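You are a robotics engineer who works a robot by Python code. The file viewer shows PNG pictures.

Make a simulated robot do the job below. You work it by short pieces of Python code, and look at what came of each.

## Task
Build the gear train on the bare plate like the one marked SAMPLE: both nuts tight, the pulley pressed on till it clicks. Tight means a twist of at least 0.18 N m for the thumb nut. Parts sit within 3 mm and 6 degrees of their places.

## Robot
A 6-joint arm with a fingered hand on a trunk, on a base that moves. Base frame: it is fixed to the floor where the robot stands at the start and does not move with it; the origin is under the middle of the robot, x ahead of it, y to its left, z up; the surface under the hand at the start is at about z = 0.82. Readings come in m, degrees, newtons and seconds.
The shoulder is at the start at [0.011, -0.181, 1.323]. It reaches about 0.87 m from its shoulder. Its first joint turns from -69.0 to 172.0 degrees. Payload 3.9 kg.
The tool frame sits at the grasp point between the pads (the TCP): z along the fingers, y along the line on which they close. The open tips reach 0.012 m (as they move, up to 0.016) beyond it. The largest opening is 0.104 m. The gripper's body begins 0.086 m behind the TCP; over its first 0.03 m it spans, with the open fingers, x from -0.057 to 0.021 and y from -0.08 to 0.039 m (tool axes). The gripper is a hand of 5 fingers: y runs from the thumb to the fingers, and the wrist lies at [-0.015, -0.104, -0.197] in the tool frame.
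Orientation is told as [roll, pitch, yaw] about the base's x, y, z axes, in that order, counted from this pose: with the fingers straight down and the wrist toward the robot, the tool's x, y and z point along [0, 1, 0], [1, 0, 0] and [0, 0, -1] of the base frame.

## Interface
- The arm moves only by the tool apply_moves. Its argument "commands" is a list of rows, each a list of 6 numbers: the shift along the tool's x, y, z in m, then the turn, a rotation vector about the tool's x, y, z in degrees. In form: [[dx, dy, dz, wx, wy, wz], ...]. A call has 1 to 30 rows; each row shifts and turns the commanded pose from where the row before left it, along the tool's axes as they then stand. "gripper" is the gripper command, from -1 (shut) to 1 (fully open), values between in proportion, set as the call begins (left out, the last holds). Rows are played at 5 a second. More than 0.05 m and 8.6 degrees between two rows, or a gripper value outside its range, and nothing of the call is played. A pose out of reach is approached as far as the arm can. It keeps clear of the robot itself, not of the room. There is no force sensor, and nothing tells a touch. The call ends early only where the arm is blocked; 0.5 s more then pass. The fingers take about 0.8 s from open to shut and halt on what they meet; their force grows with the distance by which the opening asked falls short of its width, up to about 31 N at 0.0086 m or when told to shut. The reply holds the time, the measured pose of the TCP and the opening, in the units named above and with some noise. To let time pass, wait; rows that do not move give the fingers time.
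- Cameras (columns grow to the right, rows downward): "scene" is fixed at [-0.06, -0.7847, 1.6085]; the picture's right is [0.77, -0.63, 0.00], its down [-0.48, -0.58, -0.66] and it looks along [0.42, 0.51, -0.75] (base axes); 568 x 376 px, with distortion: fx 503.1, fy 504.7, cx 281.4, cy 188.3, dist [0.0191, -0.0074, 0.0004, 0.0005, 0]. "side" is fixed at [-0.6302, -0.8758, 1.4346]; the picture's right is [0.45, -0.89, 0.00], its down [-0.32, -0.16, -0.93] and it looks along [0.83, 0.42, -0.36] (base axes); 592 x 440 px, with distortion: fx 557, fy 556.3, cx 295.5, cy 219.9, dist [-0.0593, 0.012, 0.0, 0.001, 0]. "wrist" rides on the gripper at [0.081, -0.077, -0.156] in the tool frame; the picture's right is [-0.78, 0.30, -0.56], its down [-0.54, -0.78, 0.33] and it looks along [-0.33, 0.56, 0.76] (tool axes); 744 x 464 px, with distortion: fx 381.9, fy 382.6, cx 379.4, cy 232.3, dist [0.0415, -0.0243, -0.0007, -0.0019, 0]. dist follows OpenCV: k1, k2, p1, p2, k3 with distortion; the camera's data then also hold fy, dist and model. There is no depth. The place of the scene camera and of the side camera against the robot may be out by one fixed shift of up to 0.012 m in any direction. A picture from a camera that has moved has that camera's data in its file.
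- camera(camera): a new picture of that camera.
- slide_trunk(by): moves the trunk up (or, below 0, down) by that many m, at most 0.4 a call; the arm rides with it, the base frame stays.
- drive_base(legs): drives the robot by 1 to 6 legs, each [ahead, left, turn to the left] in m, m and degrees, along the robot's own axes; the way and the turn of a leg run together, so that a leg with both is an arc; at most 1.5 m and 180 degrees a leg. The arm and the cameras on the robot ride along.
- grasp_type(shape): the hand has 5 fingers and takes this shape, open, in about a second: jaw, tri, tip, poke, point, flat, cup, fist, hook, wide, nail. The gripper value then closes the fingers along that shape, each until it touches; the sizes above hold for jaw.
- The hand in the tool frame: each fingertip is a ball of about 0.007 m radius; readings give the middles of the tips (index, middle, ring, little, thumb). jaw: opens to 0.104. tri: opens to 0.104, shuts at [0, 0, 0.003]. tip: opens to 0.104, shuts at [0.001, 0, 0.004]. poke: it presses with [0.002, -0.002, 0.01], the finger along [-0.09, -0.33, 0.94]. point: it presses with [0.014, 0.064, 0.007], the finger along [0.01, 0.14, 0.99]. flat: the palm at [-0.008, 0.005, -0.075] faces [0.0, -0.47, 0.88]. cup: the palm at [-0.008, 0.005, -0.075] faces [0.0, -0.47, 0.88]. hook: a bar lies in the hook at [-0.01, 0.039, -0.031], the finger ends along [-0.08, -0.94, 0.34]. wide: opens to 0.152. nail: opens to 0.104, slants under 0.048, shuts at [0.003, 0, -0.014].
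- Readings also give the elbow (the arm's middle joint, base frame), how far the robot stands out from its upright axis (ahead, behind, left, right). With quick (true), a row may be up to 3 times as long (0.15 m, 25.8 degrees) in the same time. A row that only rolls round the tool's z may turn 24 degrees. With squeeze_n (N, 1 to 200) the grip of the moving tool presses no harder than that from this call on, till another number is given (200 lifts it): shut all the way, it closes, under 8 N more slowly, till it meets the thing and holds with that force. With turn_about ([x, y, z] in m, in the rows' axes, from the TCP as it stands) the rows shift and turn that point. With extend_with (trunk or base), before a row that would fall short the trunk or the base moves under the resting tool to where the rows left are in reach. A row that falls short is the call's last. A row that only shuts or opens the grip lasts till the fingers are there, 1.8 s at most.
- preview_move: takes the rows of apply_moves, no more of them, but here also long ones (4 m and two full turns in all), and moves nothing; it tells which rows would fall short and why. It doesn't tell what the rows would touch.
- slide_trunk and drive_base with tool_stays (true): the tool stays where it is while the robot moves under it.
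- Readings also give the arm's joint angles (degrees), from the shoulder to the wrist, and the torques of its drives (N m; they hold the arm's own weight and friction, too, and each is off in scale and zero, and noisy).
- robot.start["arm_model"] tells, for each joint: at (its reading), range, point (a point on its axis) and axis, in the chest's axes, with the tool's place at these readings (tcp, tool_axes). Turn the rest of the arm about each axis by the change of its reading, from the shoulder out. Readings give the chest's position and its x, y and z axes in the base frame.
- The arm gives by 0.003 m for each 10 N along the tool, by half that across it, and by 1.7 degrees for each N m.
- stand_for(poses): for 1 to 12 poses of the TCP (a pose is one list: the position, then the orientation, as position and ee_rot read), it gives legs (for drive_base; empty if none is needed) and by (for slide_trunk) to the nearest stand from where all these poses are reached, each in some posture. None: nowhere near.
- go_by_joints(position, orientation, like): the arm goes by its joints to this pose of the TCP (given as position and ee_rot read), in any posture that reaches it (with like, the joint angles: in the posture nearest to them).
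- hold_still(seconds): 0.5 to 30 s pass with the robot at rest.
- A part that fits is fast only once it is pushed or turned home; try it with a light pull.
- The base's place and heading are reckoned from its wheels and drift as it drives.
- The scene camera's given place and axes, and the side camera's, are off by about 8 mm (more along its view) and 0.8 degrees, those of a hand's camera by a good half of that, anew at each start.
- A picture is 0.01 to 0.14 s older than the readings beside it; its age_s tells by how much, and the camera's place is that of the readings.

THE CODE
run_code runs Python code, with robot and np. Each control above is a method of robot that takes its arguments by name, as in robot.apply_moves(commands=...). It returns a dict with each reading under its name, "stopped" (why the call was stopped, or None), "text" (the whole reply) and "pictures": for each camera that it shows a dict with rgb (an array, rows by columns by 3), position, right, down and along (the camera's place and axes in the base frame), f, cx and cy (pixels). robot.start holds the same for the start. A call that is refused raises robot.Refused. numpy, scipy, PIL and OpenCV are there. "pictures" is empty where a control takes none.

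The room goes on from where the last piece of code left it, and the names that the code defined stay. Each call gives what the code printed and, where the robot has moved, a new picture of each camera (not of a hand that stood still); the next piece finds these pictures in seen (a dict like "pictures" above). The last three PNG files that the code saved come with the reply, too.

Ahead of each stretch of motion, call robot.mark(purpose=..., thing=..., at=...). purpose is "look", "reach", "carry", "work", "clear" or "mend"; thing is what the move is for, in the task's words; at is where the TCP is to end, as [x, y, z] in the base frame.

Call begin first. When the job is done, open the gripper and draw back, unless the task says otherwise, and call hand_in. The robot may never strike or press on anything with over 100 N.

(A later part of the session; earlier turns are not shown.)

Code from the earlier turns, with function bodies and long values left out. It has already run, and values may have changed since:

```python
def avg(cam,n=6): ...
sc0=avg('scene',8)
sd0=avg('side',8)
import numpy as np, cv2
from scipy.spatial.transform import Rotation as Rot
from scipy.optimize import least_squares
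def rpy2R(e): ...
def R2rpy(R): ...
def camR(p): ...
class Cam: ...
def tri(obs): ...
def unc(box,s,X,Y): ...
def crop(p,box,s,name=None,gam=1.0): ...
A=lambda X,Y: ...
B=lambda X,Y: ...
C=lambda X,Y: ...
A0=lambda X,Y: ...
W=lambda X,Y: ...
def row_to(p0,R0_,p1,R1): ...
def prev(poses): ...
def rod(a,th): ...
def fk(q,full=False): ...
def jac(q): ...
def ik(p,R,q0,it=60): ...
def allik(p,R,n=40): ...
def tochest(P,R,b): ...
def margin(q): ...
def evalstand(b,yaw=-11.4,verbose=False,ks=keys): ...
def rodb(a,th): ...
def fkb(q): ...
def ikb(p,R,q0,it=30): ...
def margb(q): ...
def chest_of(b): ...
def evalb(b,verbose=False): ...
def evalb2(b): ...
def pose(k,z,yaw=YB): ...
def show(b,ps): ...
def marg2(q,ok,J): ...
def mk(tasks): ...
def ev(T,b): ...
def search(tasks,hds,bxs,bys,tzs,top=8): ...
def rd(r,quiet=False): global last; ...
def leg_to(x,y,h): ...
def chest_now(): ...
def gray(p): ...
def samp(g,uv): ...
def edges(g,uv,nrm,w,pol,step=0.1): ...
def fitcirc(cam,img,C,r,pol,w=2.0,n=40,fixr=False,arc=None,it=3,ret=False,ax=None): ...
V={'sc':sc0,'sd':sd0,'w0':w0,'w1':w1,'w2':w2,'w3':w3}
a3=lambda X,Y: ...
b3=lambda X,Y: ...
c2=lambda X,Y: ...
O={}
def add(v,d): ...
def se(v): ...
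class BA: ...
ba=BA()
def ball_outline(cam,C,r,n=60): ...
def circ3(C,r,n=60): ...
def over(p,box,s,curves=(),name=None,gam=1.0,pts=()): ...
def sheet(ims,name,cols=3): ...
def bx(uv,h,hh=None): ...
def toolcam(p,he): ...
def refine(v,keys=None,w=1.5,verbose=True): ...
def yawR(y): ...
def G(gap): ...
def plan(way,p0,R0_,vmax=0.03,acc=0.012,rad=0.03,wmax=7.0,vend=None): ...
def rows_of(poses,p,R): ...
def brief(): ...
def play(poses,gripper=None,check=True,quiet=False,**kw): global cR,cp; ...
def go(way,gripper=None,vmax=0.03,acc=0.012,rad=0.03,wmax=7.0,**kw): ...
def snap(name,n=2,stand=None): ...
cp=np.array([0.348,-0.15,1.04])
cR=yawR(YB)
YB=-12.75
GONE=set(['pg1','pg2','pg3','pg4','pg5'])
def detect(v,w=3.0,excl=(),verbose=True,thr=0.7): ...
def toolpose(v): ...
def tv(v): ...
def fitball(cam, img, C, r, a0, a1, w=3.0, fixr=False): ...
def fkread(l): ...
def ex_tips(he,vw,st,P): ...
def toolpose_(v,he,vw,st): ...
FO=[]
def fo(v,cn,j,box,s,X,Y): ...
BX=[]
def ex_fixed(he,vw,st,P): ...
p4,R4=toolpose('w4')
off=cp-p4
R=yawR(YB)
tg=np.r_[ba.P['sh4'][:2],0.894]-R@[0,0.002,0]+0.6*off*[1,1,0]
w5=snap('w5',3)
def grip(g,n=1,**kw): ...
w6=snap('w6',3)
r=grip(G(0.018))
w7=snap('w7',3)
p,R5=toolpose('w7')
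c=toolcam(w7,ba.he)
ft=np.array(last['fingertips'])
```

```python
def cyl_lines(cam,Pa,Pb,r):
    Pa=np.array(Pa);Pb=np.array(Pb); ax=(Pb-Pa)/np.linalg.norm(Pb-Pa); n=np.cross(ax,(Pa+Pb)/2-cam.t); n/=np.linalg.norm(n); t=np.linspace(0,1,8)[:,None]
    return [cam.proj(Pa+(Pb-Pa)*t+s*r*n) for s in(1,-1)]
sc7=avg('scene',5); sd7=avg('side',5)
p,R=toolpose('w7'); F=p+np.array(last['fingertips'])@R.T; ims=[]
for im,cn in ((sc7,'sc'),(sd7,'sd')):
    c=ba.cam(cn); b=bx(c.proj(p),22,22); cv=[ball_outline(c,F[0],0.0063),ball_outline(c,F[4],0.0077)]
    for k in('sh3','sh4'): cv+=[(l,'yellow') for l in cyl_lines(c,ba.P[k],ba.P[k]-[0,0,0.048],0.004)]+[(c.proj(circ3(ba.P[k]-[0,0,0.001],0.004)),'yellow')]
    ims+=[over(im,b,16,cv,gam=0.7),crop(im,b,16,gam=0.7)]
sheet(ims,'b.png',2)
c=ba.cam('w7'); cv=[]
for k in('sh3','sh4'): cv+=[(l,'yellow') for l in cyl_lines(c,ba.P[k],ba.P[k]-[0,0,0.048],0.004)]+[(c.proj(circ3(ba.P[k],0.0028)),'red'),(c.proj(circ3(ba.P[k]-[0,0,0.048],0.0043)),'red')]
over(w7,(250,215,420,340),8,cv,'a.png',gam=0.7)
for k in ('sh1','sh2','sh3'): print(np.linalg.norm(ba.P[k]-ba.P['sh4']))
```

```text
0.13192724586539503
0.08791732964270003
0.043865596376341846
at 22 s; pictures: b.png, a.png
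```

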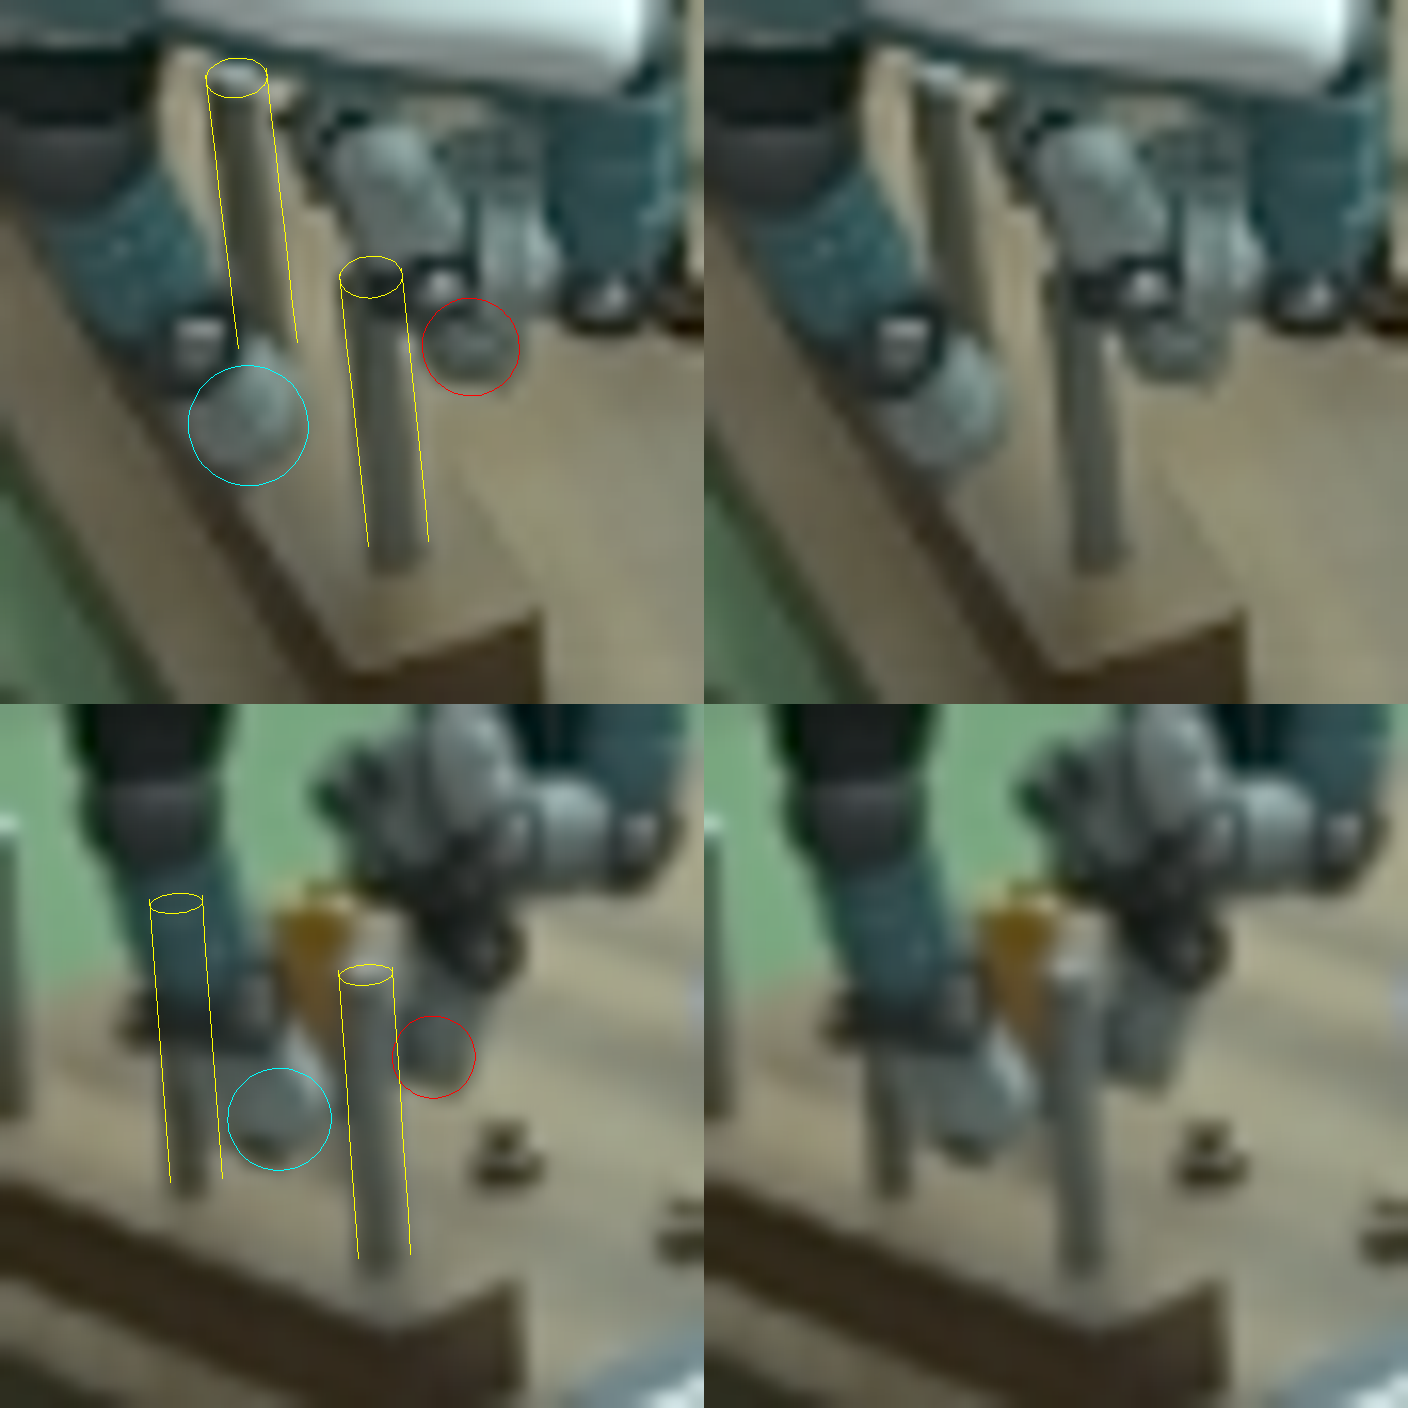

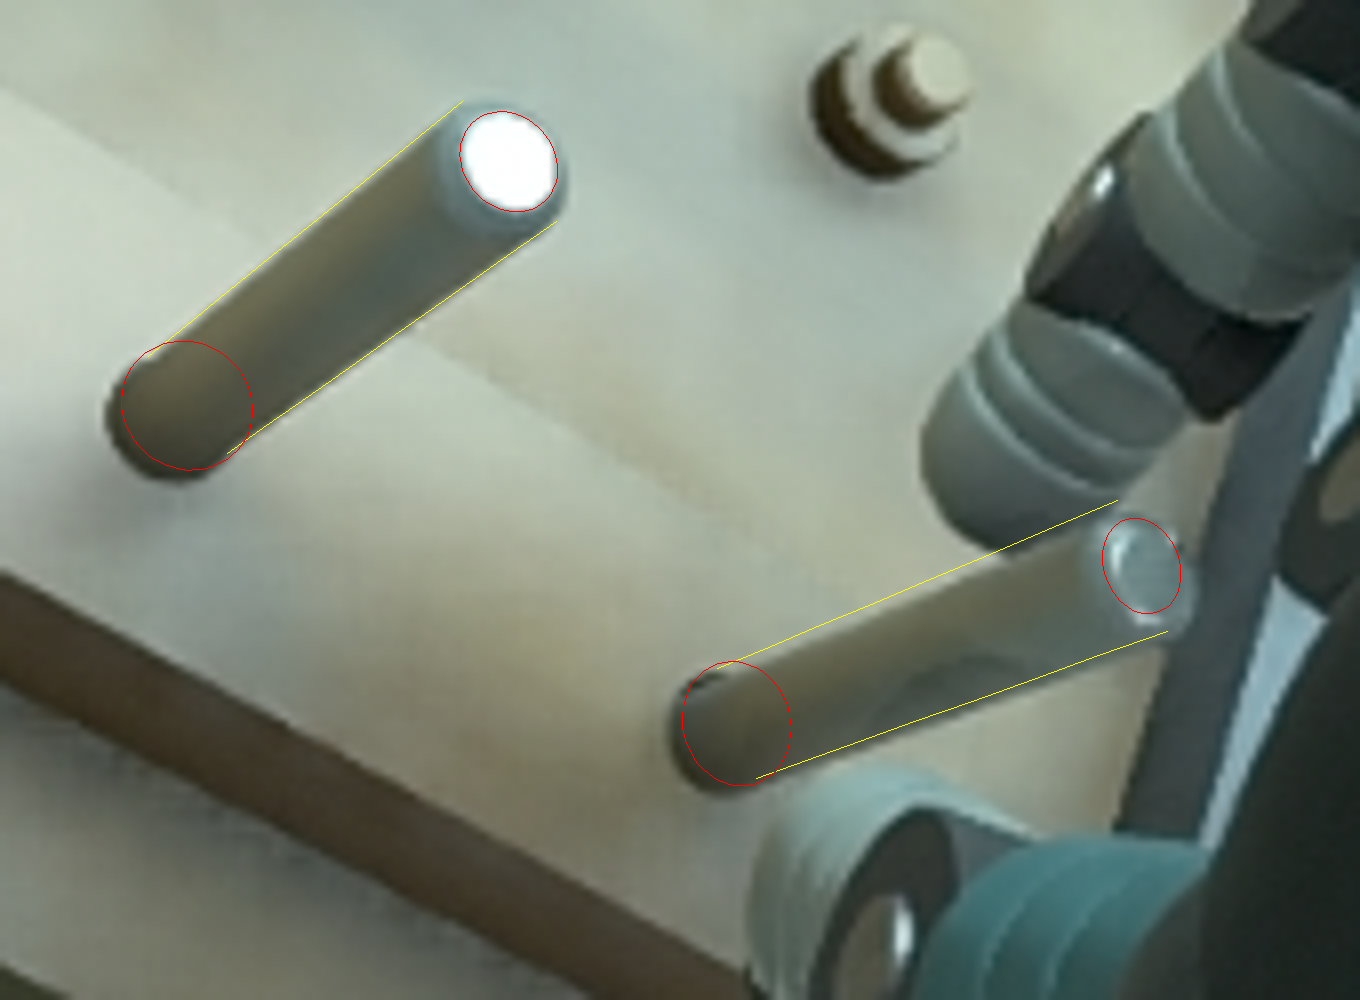

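```python
robot.mark(purpose='reach',thing='shaft',at=[0.3835,-0.1097,0.894])
r=play([(cp+cR@np.array([-0.001,0.0021,0]),cR)],check=False)
w8=snap('w8',2); detect('w8',excl=['sh4']); tv('w8')
p,R5=toolpose('w8'); print('shaft top in tool',R5.T@(ba.P['sh4']-p))
r=grip(-1,squeeze_n=15)
w9=snap('w9',3); detect('w9',excl=['sh4']); tv('w9')
c=toolcam(w9,ba.he); ft=np.array(last['fingertips'])
over(w9,(290,215,440,385),8,[ball_outline(c,ft[0],0.0063),ball_outline(c,ft[4],0.0077)],'a.png',gam=0.7)
```

```text
t 22.5 p [0.3846, -0.1095, 0.8937] e [-0.2, 0.1, -12.5] err mm [ 1.   0.1 -0.3] gap 0.0197 q [23.4, 18.6, 0.0, 76.9, -0.2, -67.8, 28.9] tq [12.12, 6.99, 0.18, 7.86, -0.95, 0.51, 0.07]
w8 dpose [ 0.57 -0.05 -0.84] [-0.012 -0.034 -0.007] h3:0.09 sh2:0.06 sh3:0.08 sp1:0.08 sp4:0.03 blue:0.07 yellow:0.12 nutA:0.07
w8 tool [ 0.3834 -0.1106  0.894 ] [ -0.1176   0.0069 -12.5453] read [0.3846, -0.1095, 0.8937] [-0.2, 0.1, -12.5]
shaft top in tool [ 0.0007 -0.0007 -0.015 ]
t 24.0 p [0.3828, -0.1108, 0.8945] e [-0.2, 0.1, -12.6] err mm [-0.8 -1.2  0.5] gap 0.0045 q [23.4, 18.7, 0.0, 76.9, -0.1, -67.8, 28.9] tq [12.35, 6.16, 0.44, 7.6, -1.02, 0.49, 0.04]
tips [0.0009, 0.0082, 0.0038] [-0.0086, -0.0029, -0.0525] [-0.0003, -0.0093, 0.0021] None
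w9 dpose [ 0.24  0.43 -0.1 ] [-0.162 -0.102 -0.032] h3:0.07 sh2:0.05 sh3:0.08 sp1:0.06 sp4:0.07 blue:0.03 yellow:0.08 nutA:0.15
w9 tool [ 0.3833 -0.1114  0.8939] [ -0.1516  -0.0152 -12.5844] read [0.3828, -0.1108, 0.8945] [-0.2, 0.1, -12.6]
at 24 s; pictures: scene, wrist, side, a.png
```

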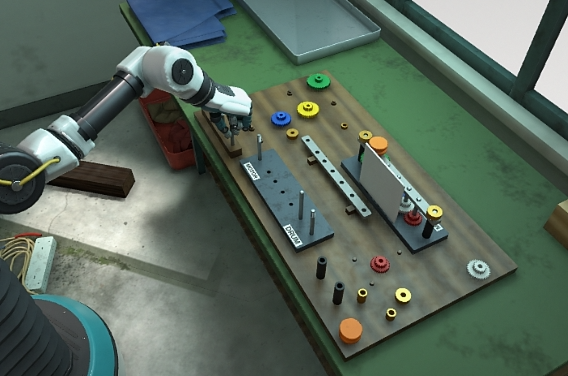

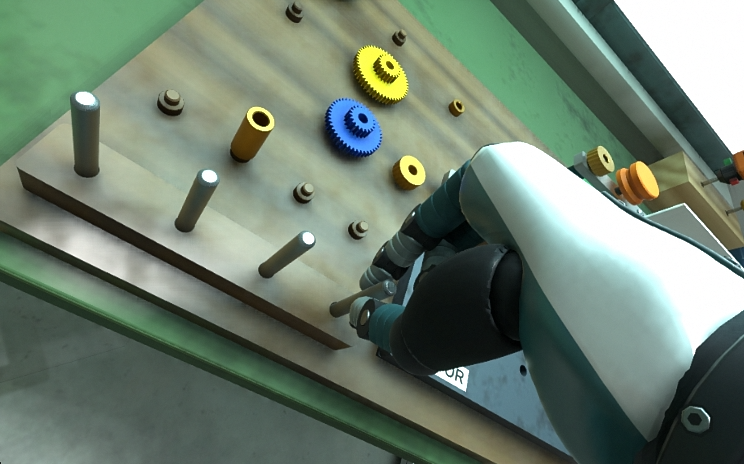

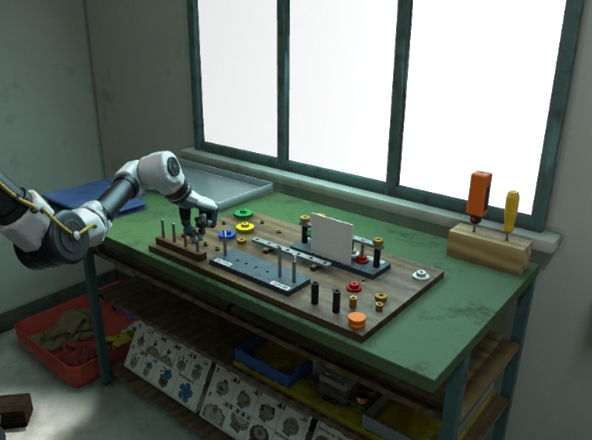

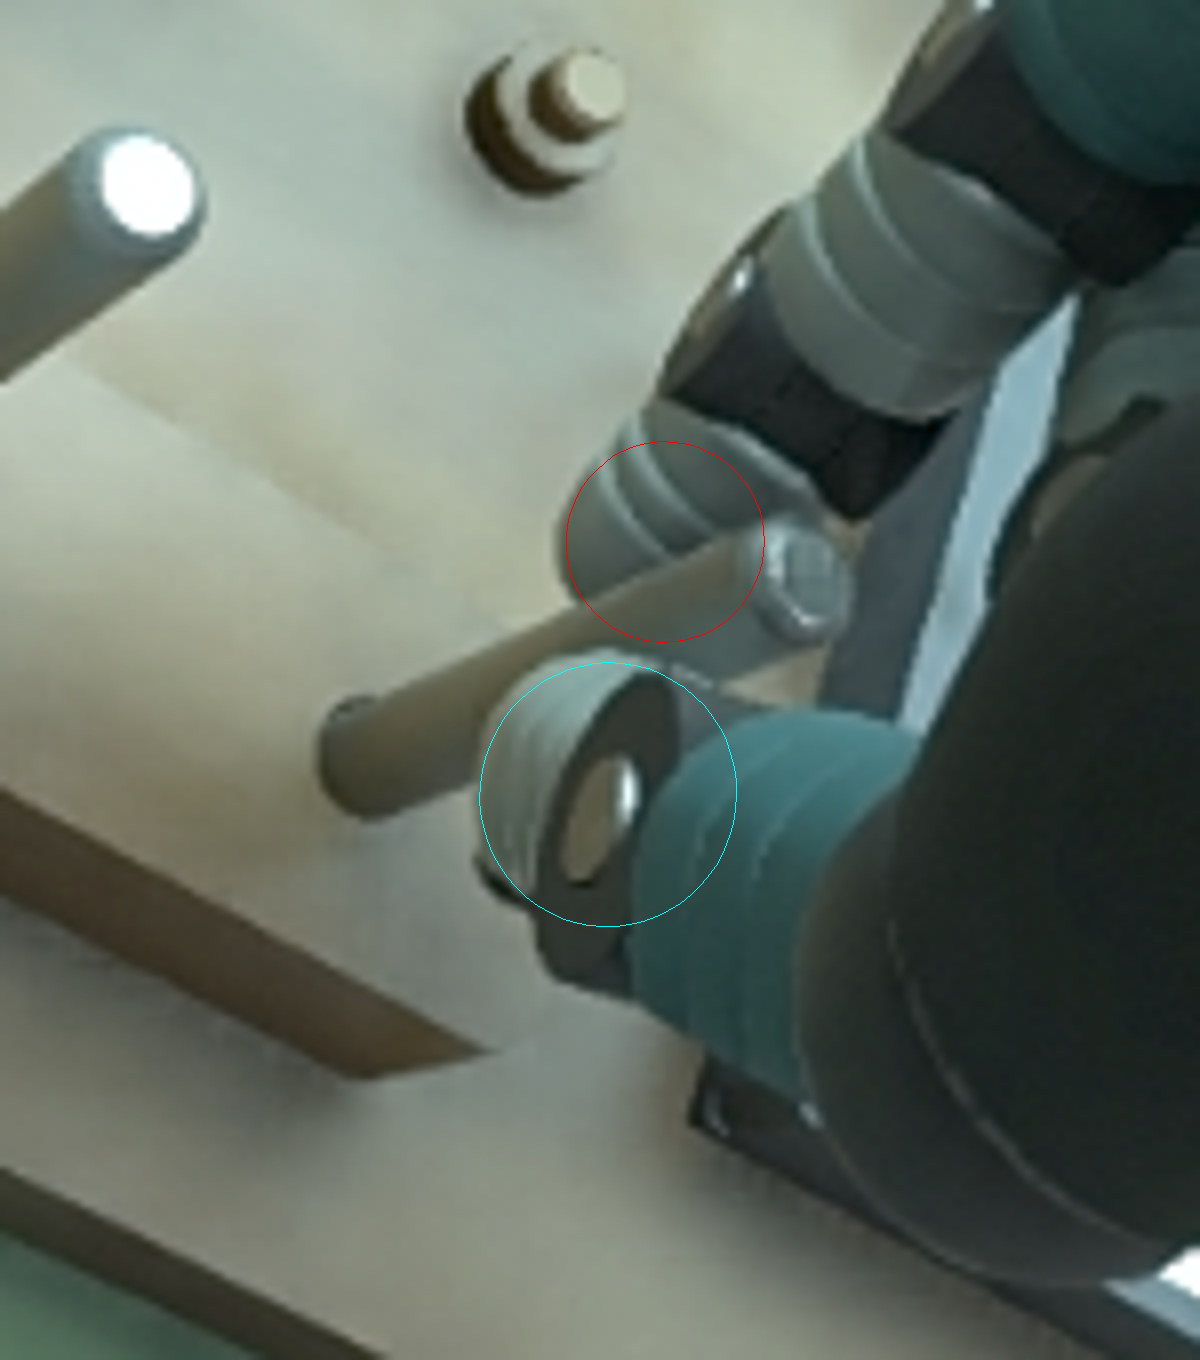

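```python
robot.mark(purpose='carry',thing='shaft',at=[0.394,-0.217,0.895])
r=go([(cp+[0,0,0.04],cR)],vmax=0.012,acc=0.005); print(last['fingertips'])
GONE.add('sh4')
w10=snap('w10',3); detect('w10'); tv('w10')
c=toolcam(w10,ba.he); ft=np.array(last['fingertips'])
over(w10,(290,215,440,385),8,[ball_outline(c,ft[0],0.0063),ball_outline(c,ft[4],0.0077)],'a.png',gam=0.7)
sc=avg('scene',3); sd=avg('side',3); p,R=toolpose('w10')
sheet([crop(im,bx(ba.cam(cn).proj(p-[0,0,0.02]),30),12,gam=0.7) for im,cn in((sc,'sc'),(sd,'sd'))],'b.png',2)
```

```text
t 25.3 p [0.3846, -0.11, 0.9341] e [-0.2, 0.1, -12.5] err mm [ 1.  -0.4  0.1] gap 0.0045 q [24.8, 20.0, 0.0, 82.3, 1.3, -74.5, 28.3] tq [12.88, 6.54, 0.45, 7.07, -1.01, 0.58, -0.07]
[[0.0009, 0.0082, 0.0038], [-0.0089, -0.0015, -0.0589], [-0.0253, -0.0051, -0.0646], [-0.0371, -0.0062, -0.0706], [-0.0003, -0.0093, 0.0021]]
w10 dpose [0.46 0.27 0.2 ] [ 0.023 -0.098  0.003] h3:0.05 h4:0.04 sh1:0.12 sh2:0.15 sh3:0.06 sp1:0.07 sp4:0.06 blue:0.04 yellow:0.05 nutA:0.02
w10 tool [ 0.384  -0.1109  0.9344] [ -0.1463  -0.028  -12.573 ] read [0.3846, -0.11, 0.9341] [-0.2, 0.1, -12.5]
at 25 s; pictures: scene, wrist, side, a.png, b.png
```

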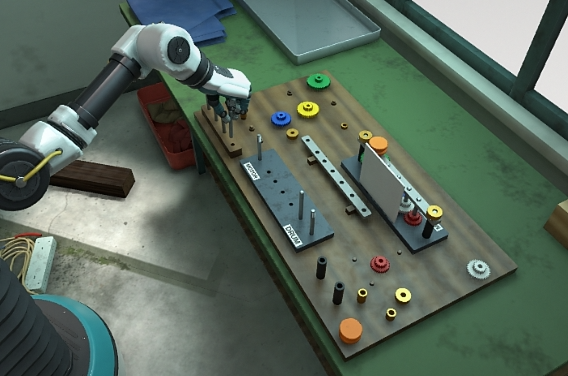

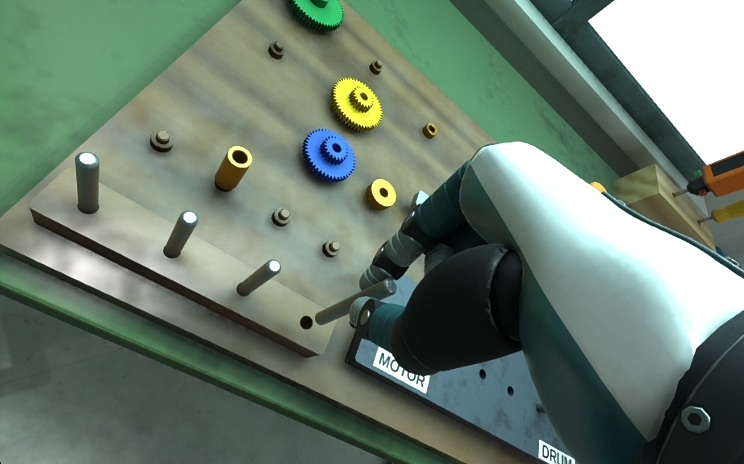

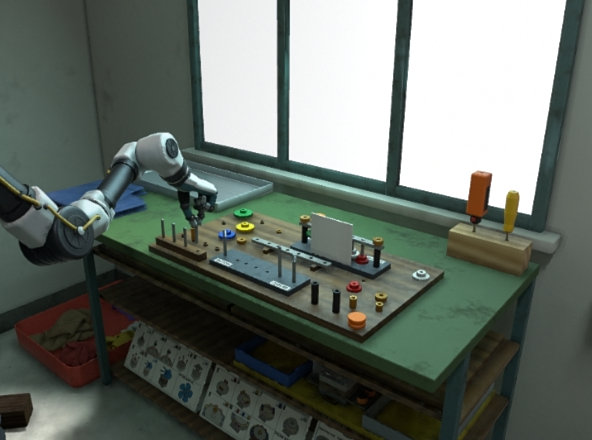

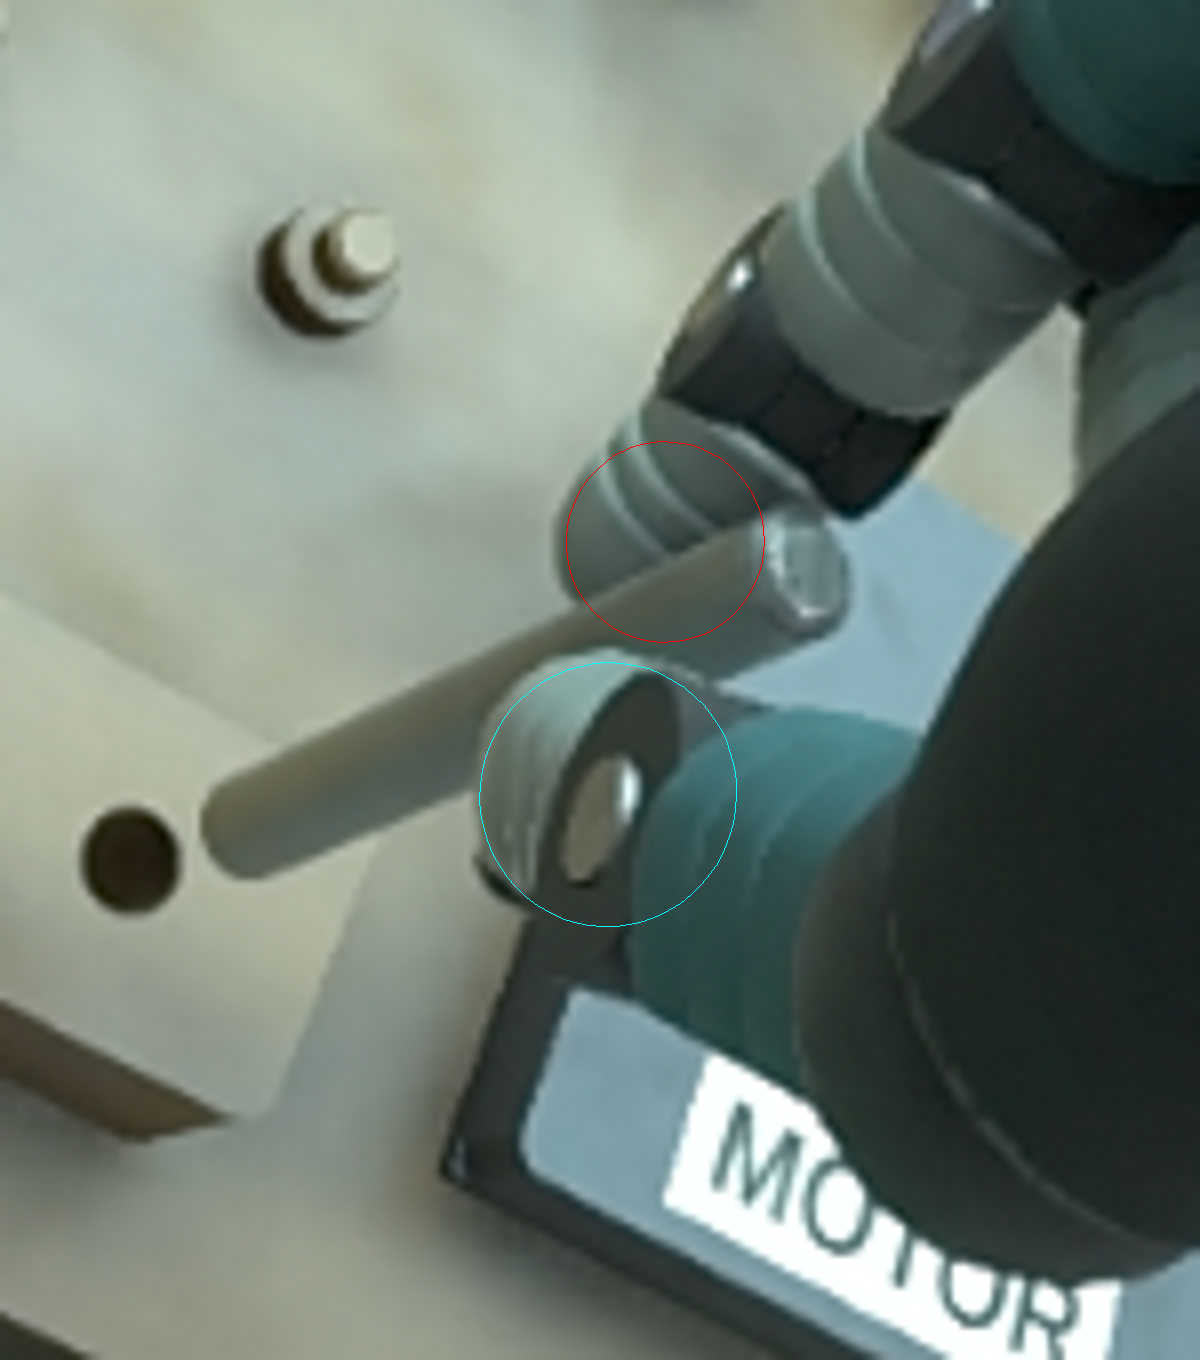

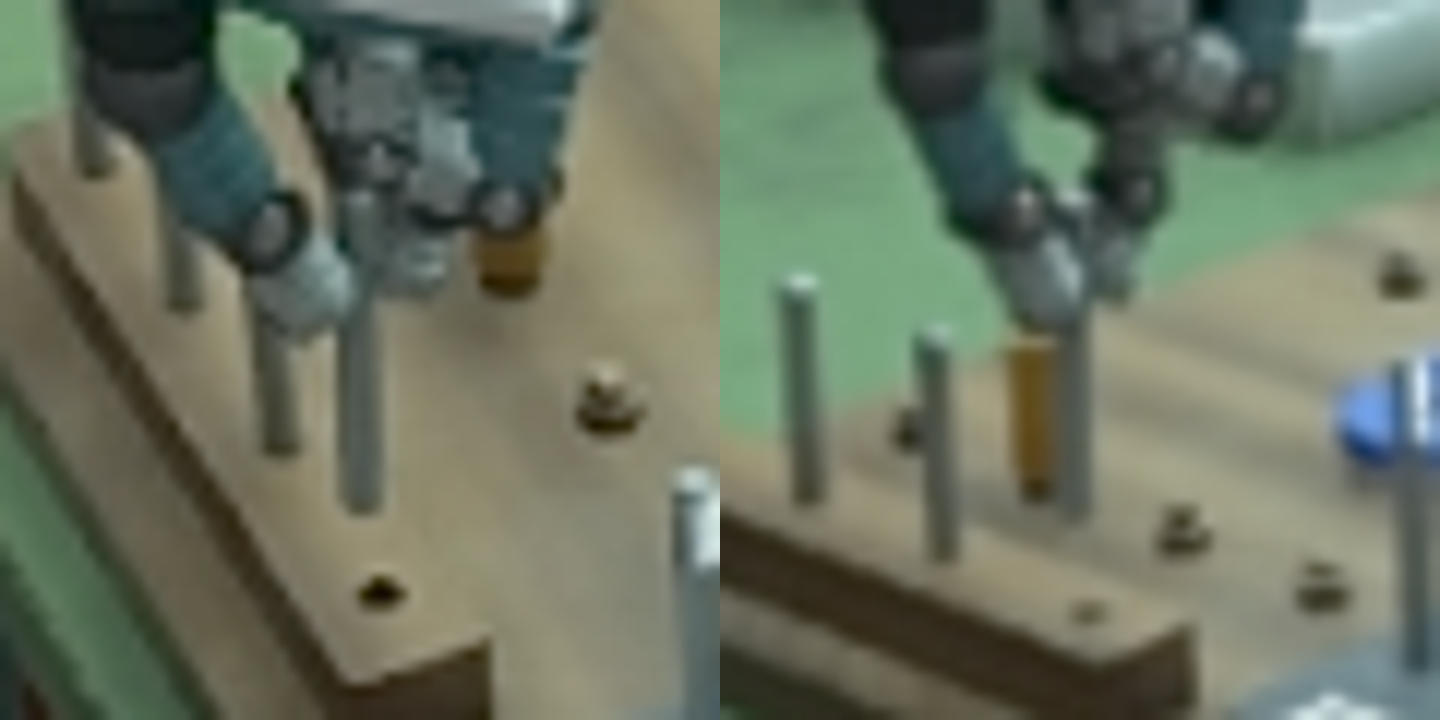

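```python
lib7=r'''
from scipy.spatial import ConvexHull
def frame(ax):
    ax=ax/np.linalg.norm(ax); e1=np.cross([0,1,0],ax); e1/=np.linalg.norm(e1); return np.c_[e1,np.cross(ax,e1),ax]
def sil(cam,C,F,prof,step=1.2):
    """silhouette samples of a convex solid of revolution; returns local 3D points and image normals"""
    t=np.linspace(0,2*np.pi,90,endpoint=False); Lc=np.concatenate([np.c_[r*np.cos(t),r*np.sin(t),z+0*t] for r,z in prof])
    uv=cam.proj(C+Lc@F.T); h=ConvexHull(uv).vertices; h=np.r_[h,h[0]]; d=np.linalg.norm(np.diff(uv[h],axis=0),axis=1); s=np.r_[0,np.cumsum(d)]
    q=np.arange(0,s[-1],step); i=np.clip(np.searchsorted(s,q,side='right')-1,0,len(d)-1); f=((q-s[i])/d[i])[:,None]
    Lq=Lc[h[i]]*(1-f)+Lc[h[i+1]]*f; tg=(uv[h[i+1]]-uv[h[i]])/d[i][:,None]; return Lq,np.c_[tg[:,1],-tg[:,0]]
def occ_ball(cam,P,balls):
    d=P-cam.t; L=np.linalg.norm(d,axis=1); d=d/L[:,None]; m=np.zeros(len(P),bool)
    for C,r in balls:
        t=(C-cam.t)@d.T; m|=(np.linalg.norm(cam.t+d*t[:,None]-C,axis=1)<r)&(t<L+0.002)
    return m
def rgbf(p): return p['rgbf'] if 'rgbf' in p else p['rgb'].astype(np.float32)
def fitsolid(x0,model,views,prior,ws=(4,2.5,1.5,1.2),draw=None,zoom=8,half=60):
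    """model(x)->(C,F,prof) ; views: list of (cam,img,maskfn(localpts,worldpts),sigma,wscale)"""
    x=np.array(x0,float)
    for w in ws:
        C,F,prof=model(x); data=[]
        for cam,img,mf,sg,wsc in views:
            Lq,nr=sil(cam,C,F,prof,1.2 if wsc>0.8 else 0.8); Pw=C+Lq@F.T; m=mf(Lq,Pw); Lq,nr,Pw=Lq[m],nr[m],Pw[m]
            e,s=edges(rgbf(img),cam.proj(Pw),nr,max(1.0,w*wsc),2); wt=np.clip(s/max(6,np.percentile(s,50)),0,1)*(s>2); data.append((cam,Lq,nr,e,wt,sg))
        prof0=np.array(prof)
        def res(x):
            C,F,pf=model(x); pf=np.array(pf); r=[prior(x)]
            for cam,Lq,nr,e,wt,sg in data:
                o=np.argsort(prof0[:,1],kind='stable'); Z=np.interp(Lq[:,2],prof0[o,1],pf[o,1]); k=np.interp(Lq[:,2],prof0[o,1],pf[o,0]/prof0[o,0])
                r.append(((cam.proj(C+np.c_[Lq[:,:2]*k[:,None],Z]@F.T)-e)*nr).sum(1)*wt/sg)
            return np.concatenate(r)
        o=least_squares(res,x,loss='soft_l1',f_scale=0.7); x=o.x
    sd=np.sqrt(np.diag(np.linalg.pinv(o.jac.T@o.jac)))
    if draw:
        ims=[];C,F,prof=model(x)
        for (cam,img,mf,sg,wsc),d in zip(views,data):
            Lq,nr=sil(cam,C,F,prof); uv=cam.proj(C+Lq@F.T); h=half if wsc>0.8 else half*2//5
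            ims.append(over(img,bx((uv.min(0)+uv.max(0))/2,h),zoom*half/h,[(np.r_[uv,uv[:1]],'cyan')],gam=0.7,pts=d[3][d[4]>0.3]))
        sheet(ims,draw,min(3,len(ims)) if len(ims)!=3 else 2)
    return x,sd,float(np.median(np.abs(o.fun)))
def shaft_prof(L,r=0.004,f=0.0013): return [(r-f,0),(r-f*0.29,f*0.29),(r,f),(r,L-f),(r-f*0.29,L-f*0.29),(r-f,L)]
'''
open('lib7.py','w').write(lib7); exec(lib7)
def thumb_balls(p,R,ft):
    t=np.array(ft[4]); return [(p+R@(t+np.array([0,-0.5,-0.87])*s),0.009+s*0.25) for s in np.linspace(0,0.05,12)]
def fit_shaft(v,scim=None,sdim=None,x0=None,L=None,z0=None,draw='a.png',ws=(6,4,2.5,1.5,1.2),zmin=None):
    p,R=toolpose(v); ft=V[v]['rd']['fingertips']; tb=thumb_balls(p,R,ft)
    # x: top x,y,z (mm, tool), tilt toward tool x, tool y (deg), L(mm), r(mm)
    def model(x):
        a=R@np.array([np.tan(np.radians(x[3])),np.tan(np.radians(x[4])),1]); return p+R@(x[:3]*1e-3),frame(a),shaft_prof(x[5]*1e-3,x[6]*1e-3)
    zm=(lambda P:P[:,2]>zmin) if zmin else (lambda P:True)
    cw=ba.cam(v); views=[(cw,V[v],lambda Lq,P:~occ_ball(cw,P,tb)&zm(P),0.4,1)]
    for im,cn in((scim,'sc'),(sdim,'sd')):
        if im is not None: views.append((ba.cam(cn),im,lambda Lq,P:(((P-p)@R[:,2])>0.016)&zm(P),0.8,0.4))
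    x0=np.array([0.5,-0.5,-15,2,-2,70,4.0] if x0 is None else x0,float)
    pr=lambda x:np.array([(x[2]-(z0 if z0 is not None else x0[2]))/0.3,(x[5]-(L or 70))/(0.05 if L else 5),(x[6]-4)/0.1])
    x,sd,e=fitsolid(x0,model,views,pr,ws=ws,draw=draw,zoom=7,half=50)
    C,F,_=model(x); tip=C+F[:,2]*x[5]*1e-3
    print('shaft',np.round(x,2),'sd',np.round(sd,2),'e %.2f'%e,'tip(tool)',np.round(R.T@(tip-p)*1e3,2),'tip',tip,'axis(deg)',np.round(np.degrees(F[:2,2]),2))
    return x,tip,F[:,2]
x,tip,ax=fit_shaft('w10',sc,sd)
x1,tip,ax=fit_shaft('w10',x0=x,L=70,draw=None)
```

```text
shaft [  0.8    1.1  -15.11   1.    -4.05  67.92   3.87] sd [0.22 0.24 0.34 0.28 0.33 0.62 0.03] e 0.15 tip(tool) [ 1.98 -3.69 52.63] tip [ 0.3808 -0.1083  0.8818] axis(deg) [-3.74  1.7 ]
shaft [  0.85   1.05 -15.1    0.26  -3.23  70.     3.9 ] sd [0.19 0.21 0.3  0.11 0.14 0.05 0.03] e 0.21 tip(tool) [ 1.17 -2.89 54.79] tip [ 0.3814 -0.1092  0.8796] axis(deg) [-3.1   0.81]
at 25 s; pictures: a.png
```

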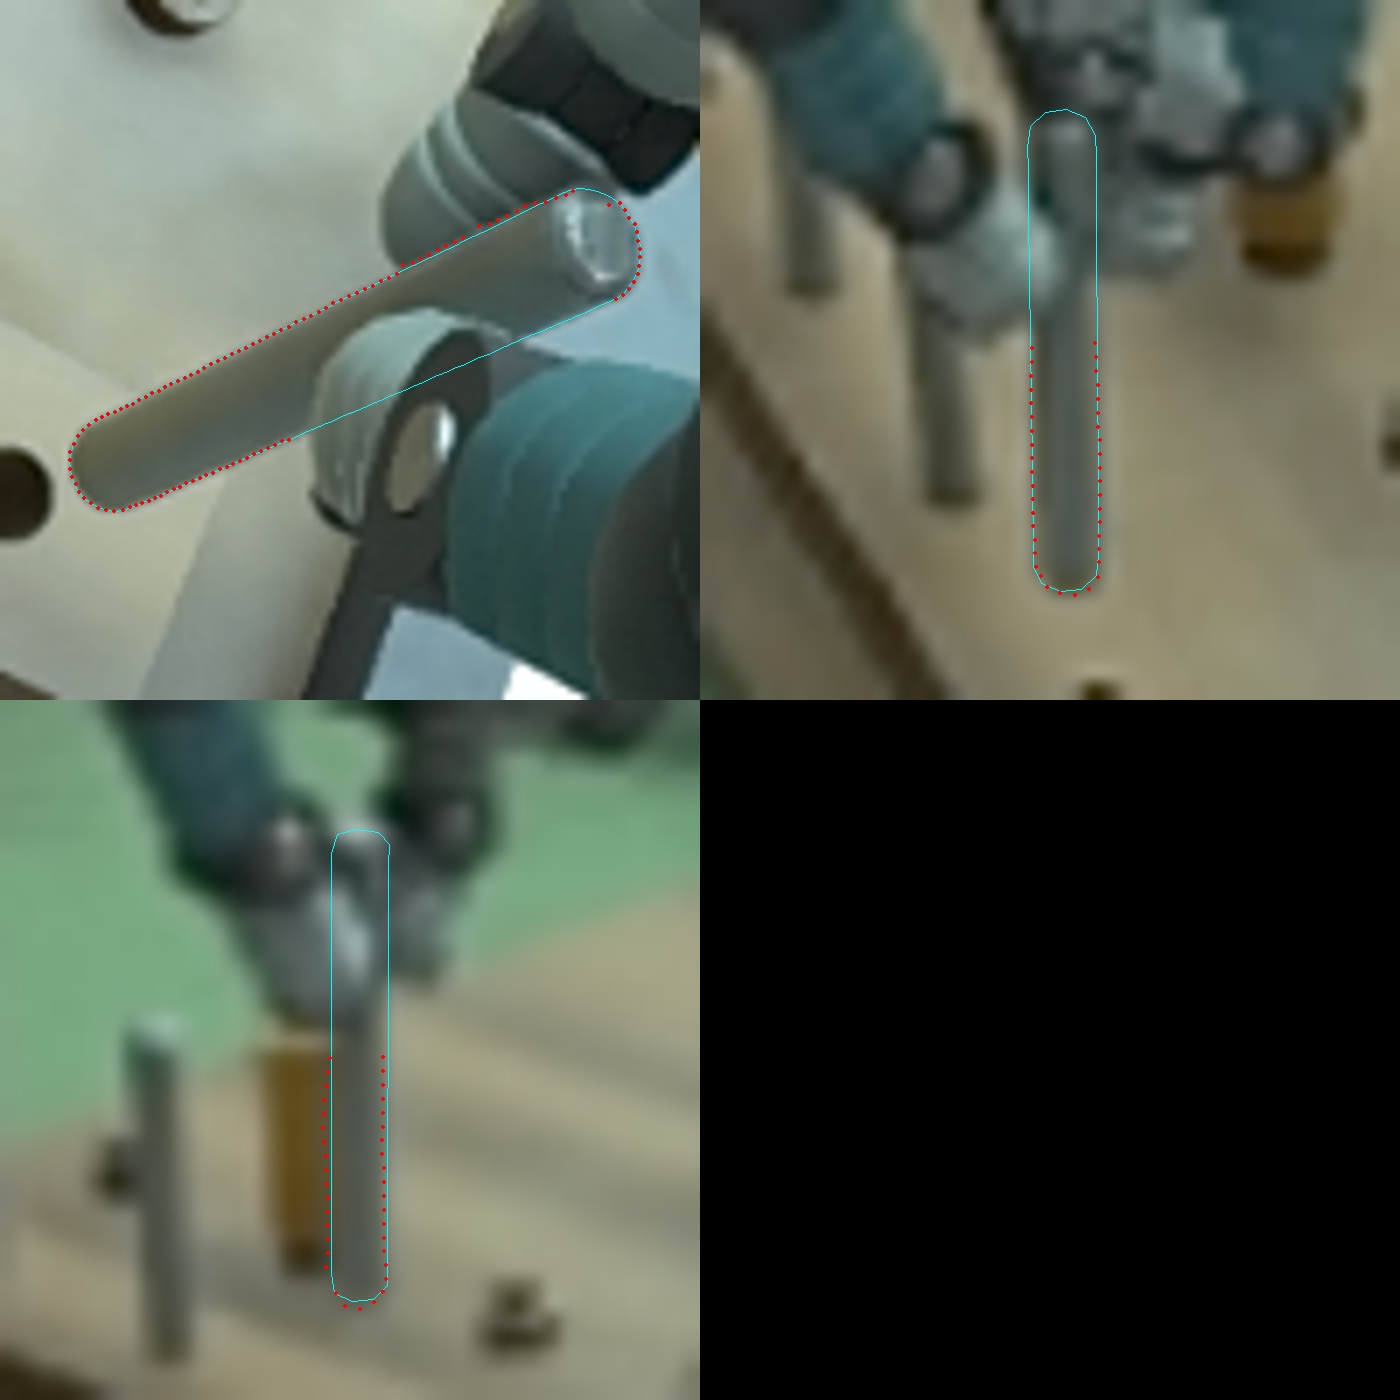

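```python
def blob(img,uv,r=2.5,pol=1):
    g=gray(img); uv=np.array(uv,float)
    for i in range(5):
        u0,v0=int(round(uv[0])),int(round(uv[1])); h=int(r+3); Y,X=np.mgrid[v0-h:v0+h+1,u0-h:u0+h+1]; d=np.hypot(X-uv[0],Y-uv[1]); a=g[Y,X]
        bg=np.median(a[(d>r+0.7)&(d<r+2)]); w=np.clip(pol*(bg-a),0,None)*np.clip(r+1-d,0,1); uv=np.array([(w*X).sum(),(w*Y).sum()])/w.sum()
    return uv
for k in ['h1','h2','h3','h4']+['b%d'%i for i in range(7)]:
    for cn,im,rr in(('sc',sc0,2.5),('sd',sd0,2.3)):
        if cn=='sd' and k[0]=='b': continue
        uv=blob(im,O[(k,cn)],rr if k[0]=='h' else 2.2); print(k,cn,np.round(uv-O[(k,cn)],2),end='; ')
        if k[0]=='h': O[(k,cn)]=uv; ba.sig[(k,cn)]=0.12
print()
for k in list(O):
    if k[0]=='sh4' and k[1] in('w7',): del O[k]
def align(a,b):
    a=a/np.linalg.norm(a); v=np.cross(a,b); s=np.linalg.norm(v)
    return np.eye(3) if s<1e-9 else Rot.from_rotvec(v/s*np.arctan2(s,a@b)).as_matrix()
DOWN=np.array([0,0,-1.])
def retarget(pt,ax,tgt,dyaw=0):
    """commanded pose that takes the held point pt (world now) to tgt and its axis ax to straight down"""
    Q=Rot.from_euler('z',dyaw,degrees=True).as_matrix()@(align(ax,DOWN) if ax is not None else np.eye(3))
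    return np.array(tgt)+Q@(cp-pt),Q@cR
x,tip,ax=fit_shaft('w10',sc,sd,draw=None)
U=np.array([np.cos(np.radians(YB)),np.sin(np.radians(YB)),0]); Vv=np.array([-U[1],U[0],0]); Z=np.array([0,0,1.])
pt,Rt=retarget(tip,ax,ba.P['h1']+0.005*Z)
hz=cp[2]+0.004
way=[(np.r_[(pt-0.032*U)[:2],hz],Rt),(np.r_[pt[:2],hz-0.006],Rt),(pt,Rt)]
r=go(way,vmax=0.025,acc=0.008,rad=0.022)
w11=snap('w11',3); sc=avg('scene',4); sd=avg('side',4); detect('w11'); ba.solve(3); tv('w11')
x,tip,ax=fit_shaft('w11',sc,sd,x0=x,ws=(3,2,1.5,1.2)); print('tip-h1',(tip-ba.P['h1'])*1e3)
```

```text
h1 sc [0.05 0.  ]; h1 sd [0.   0.28]; h2 sc [-0.   -0.08]; h2 sd [-0.11 -0.1 ]; h3 sc [0.07 0.05]; h3 sd [-0.08 -0.11]; h4 sc [0.06 0.06]; h4 sd [-0.14 -0.06]; b0 sc [0.02 0.14]; b1 sc [0.03 0.18]; b2 sc [-0.02  0.05]; b3 sc [-0.03  0.01]; b4 sc [-0.06  0.02]; b5 sc [0.03 0.05]; b6 sc [-0.05 -0.14]; 
shaft [  0.8    1.1  -15.11   1.    -4.05  67.92   3.87] sd [0.22 0.24 0.34 0.28 0.33 0.62 0.03] e 0.15 tip(tool) [ 1.98 -3.69 52.63] tip [ 0.3808 -0.1083  0.8818] axis(deg) [-3.74  1.7 ]
t 27.6 p [0.3939, -0.2169, 0.9122] e [-1.0, -3.8, -12.5] err mm [ 0.2 -0.6  1.6] gap 0.0045 q [20.0, 32.2, 0.0, 75.7, 11.8, -60.7, 27.1] tq [11.43, 9.73, 0.5, 6.91, -1.14, 0.76, -0.03]
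w11 dpose [-0.45 -0.38  1.23] [-0.108 -0.138 -0.109] h1:0.07 h2:0.09 h3:0.04 h4:0.09 b0:0.03 b1:0.06 b2:0.06 studM:0.06 sp1:0.23 blue:0.03 yellow:0.11 nutA:0.08
he [2.73  4.29  1.83  0.055 0.137 0.119] +- [0.41  0.6   0.66  0.143 0.095 0.147]
stand s0 [ 2.87   5.93  -0.11   0.     0.005  0.279]
stand s1 [ 2.49   6.56   0.09  -0.001  0.     0.446]
w7 [-0.    -1.24  -0.42   0.001  0.013  0.057] n 8 med 0.05 []
w8 [ 0.35   0.17  -0.66   0.028  0.04   0.013] n 8 med 0.05 []
w9 [ 0.03   0.63   0.08  -0.106 -0.025 -0.009] n 8 med 0.05 []
w11 tool [ 0.3938 -0.2166  0.911 ] [ -0.908   -3.8059 -12.4441] read [0.3939, -0.2169, 0.9122] [-1.0, -3.8, -12.5]
shaft [  1.06   1.29 -15.18   0.92  -4.28  72.33   3.89] sd [0.2  0.23 0.31 0.27 0.33 0.69 0.03] e 0.22 tip(tool) [ 2.22 -4.11 56.94] tip [ 0.3937 -0.2153  0.8539] axis(deg) [-0.46  0.11]
tip-h1 [-0.5771  1.031   0.5798]
at 28 s; pictures: scene, wrist, side, a.png
```

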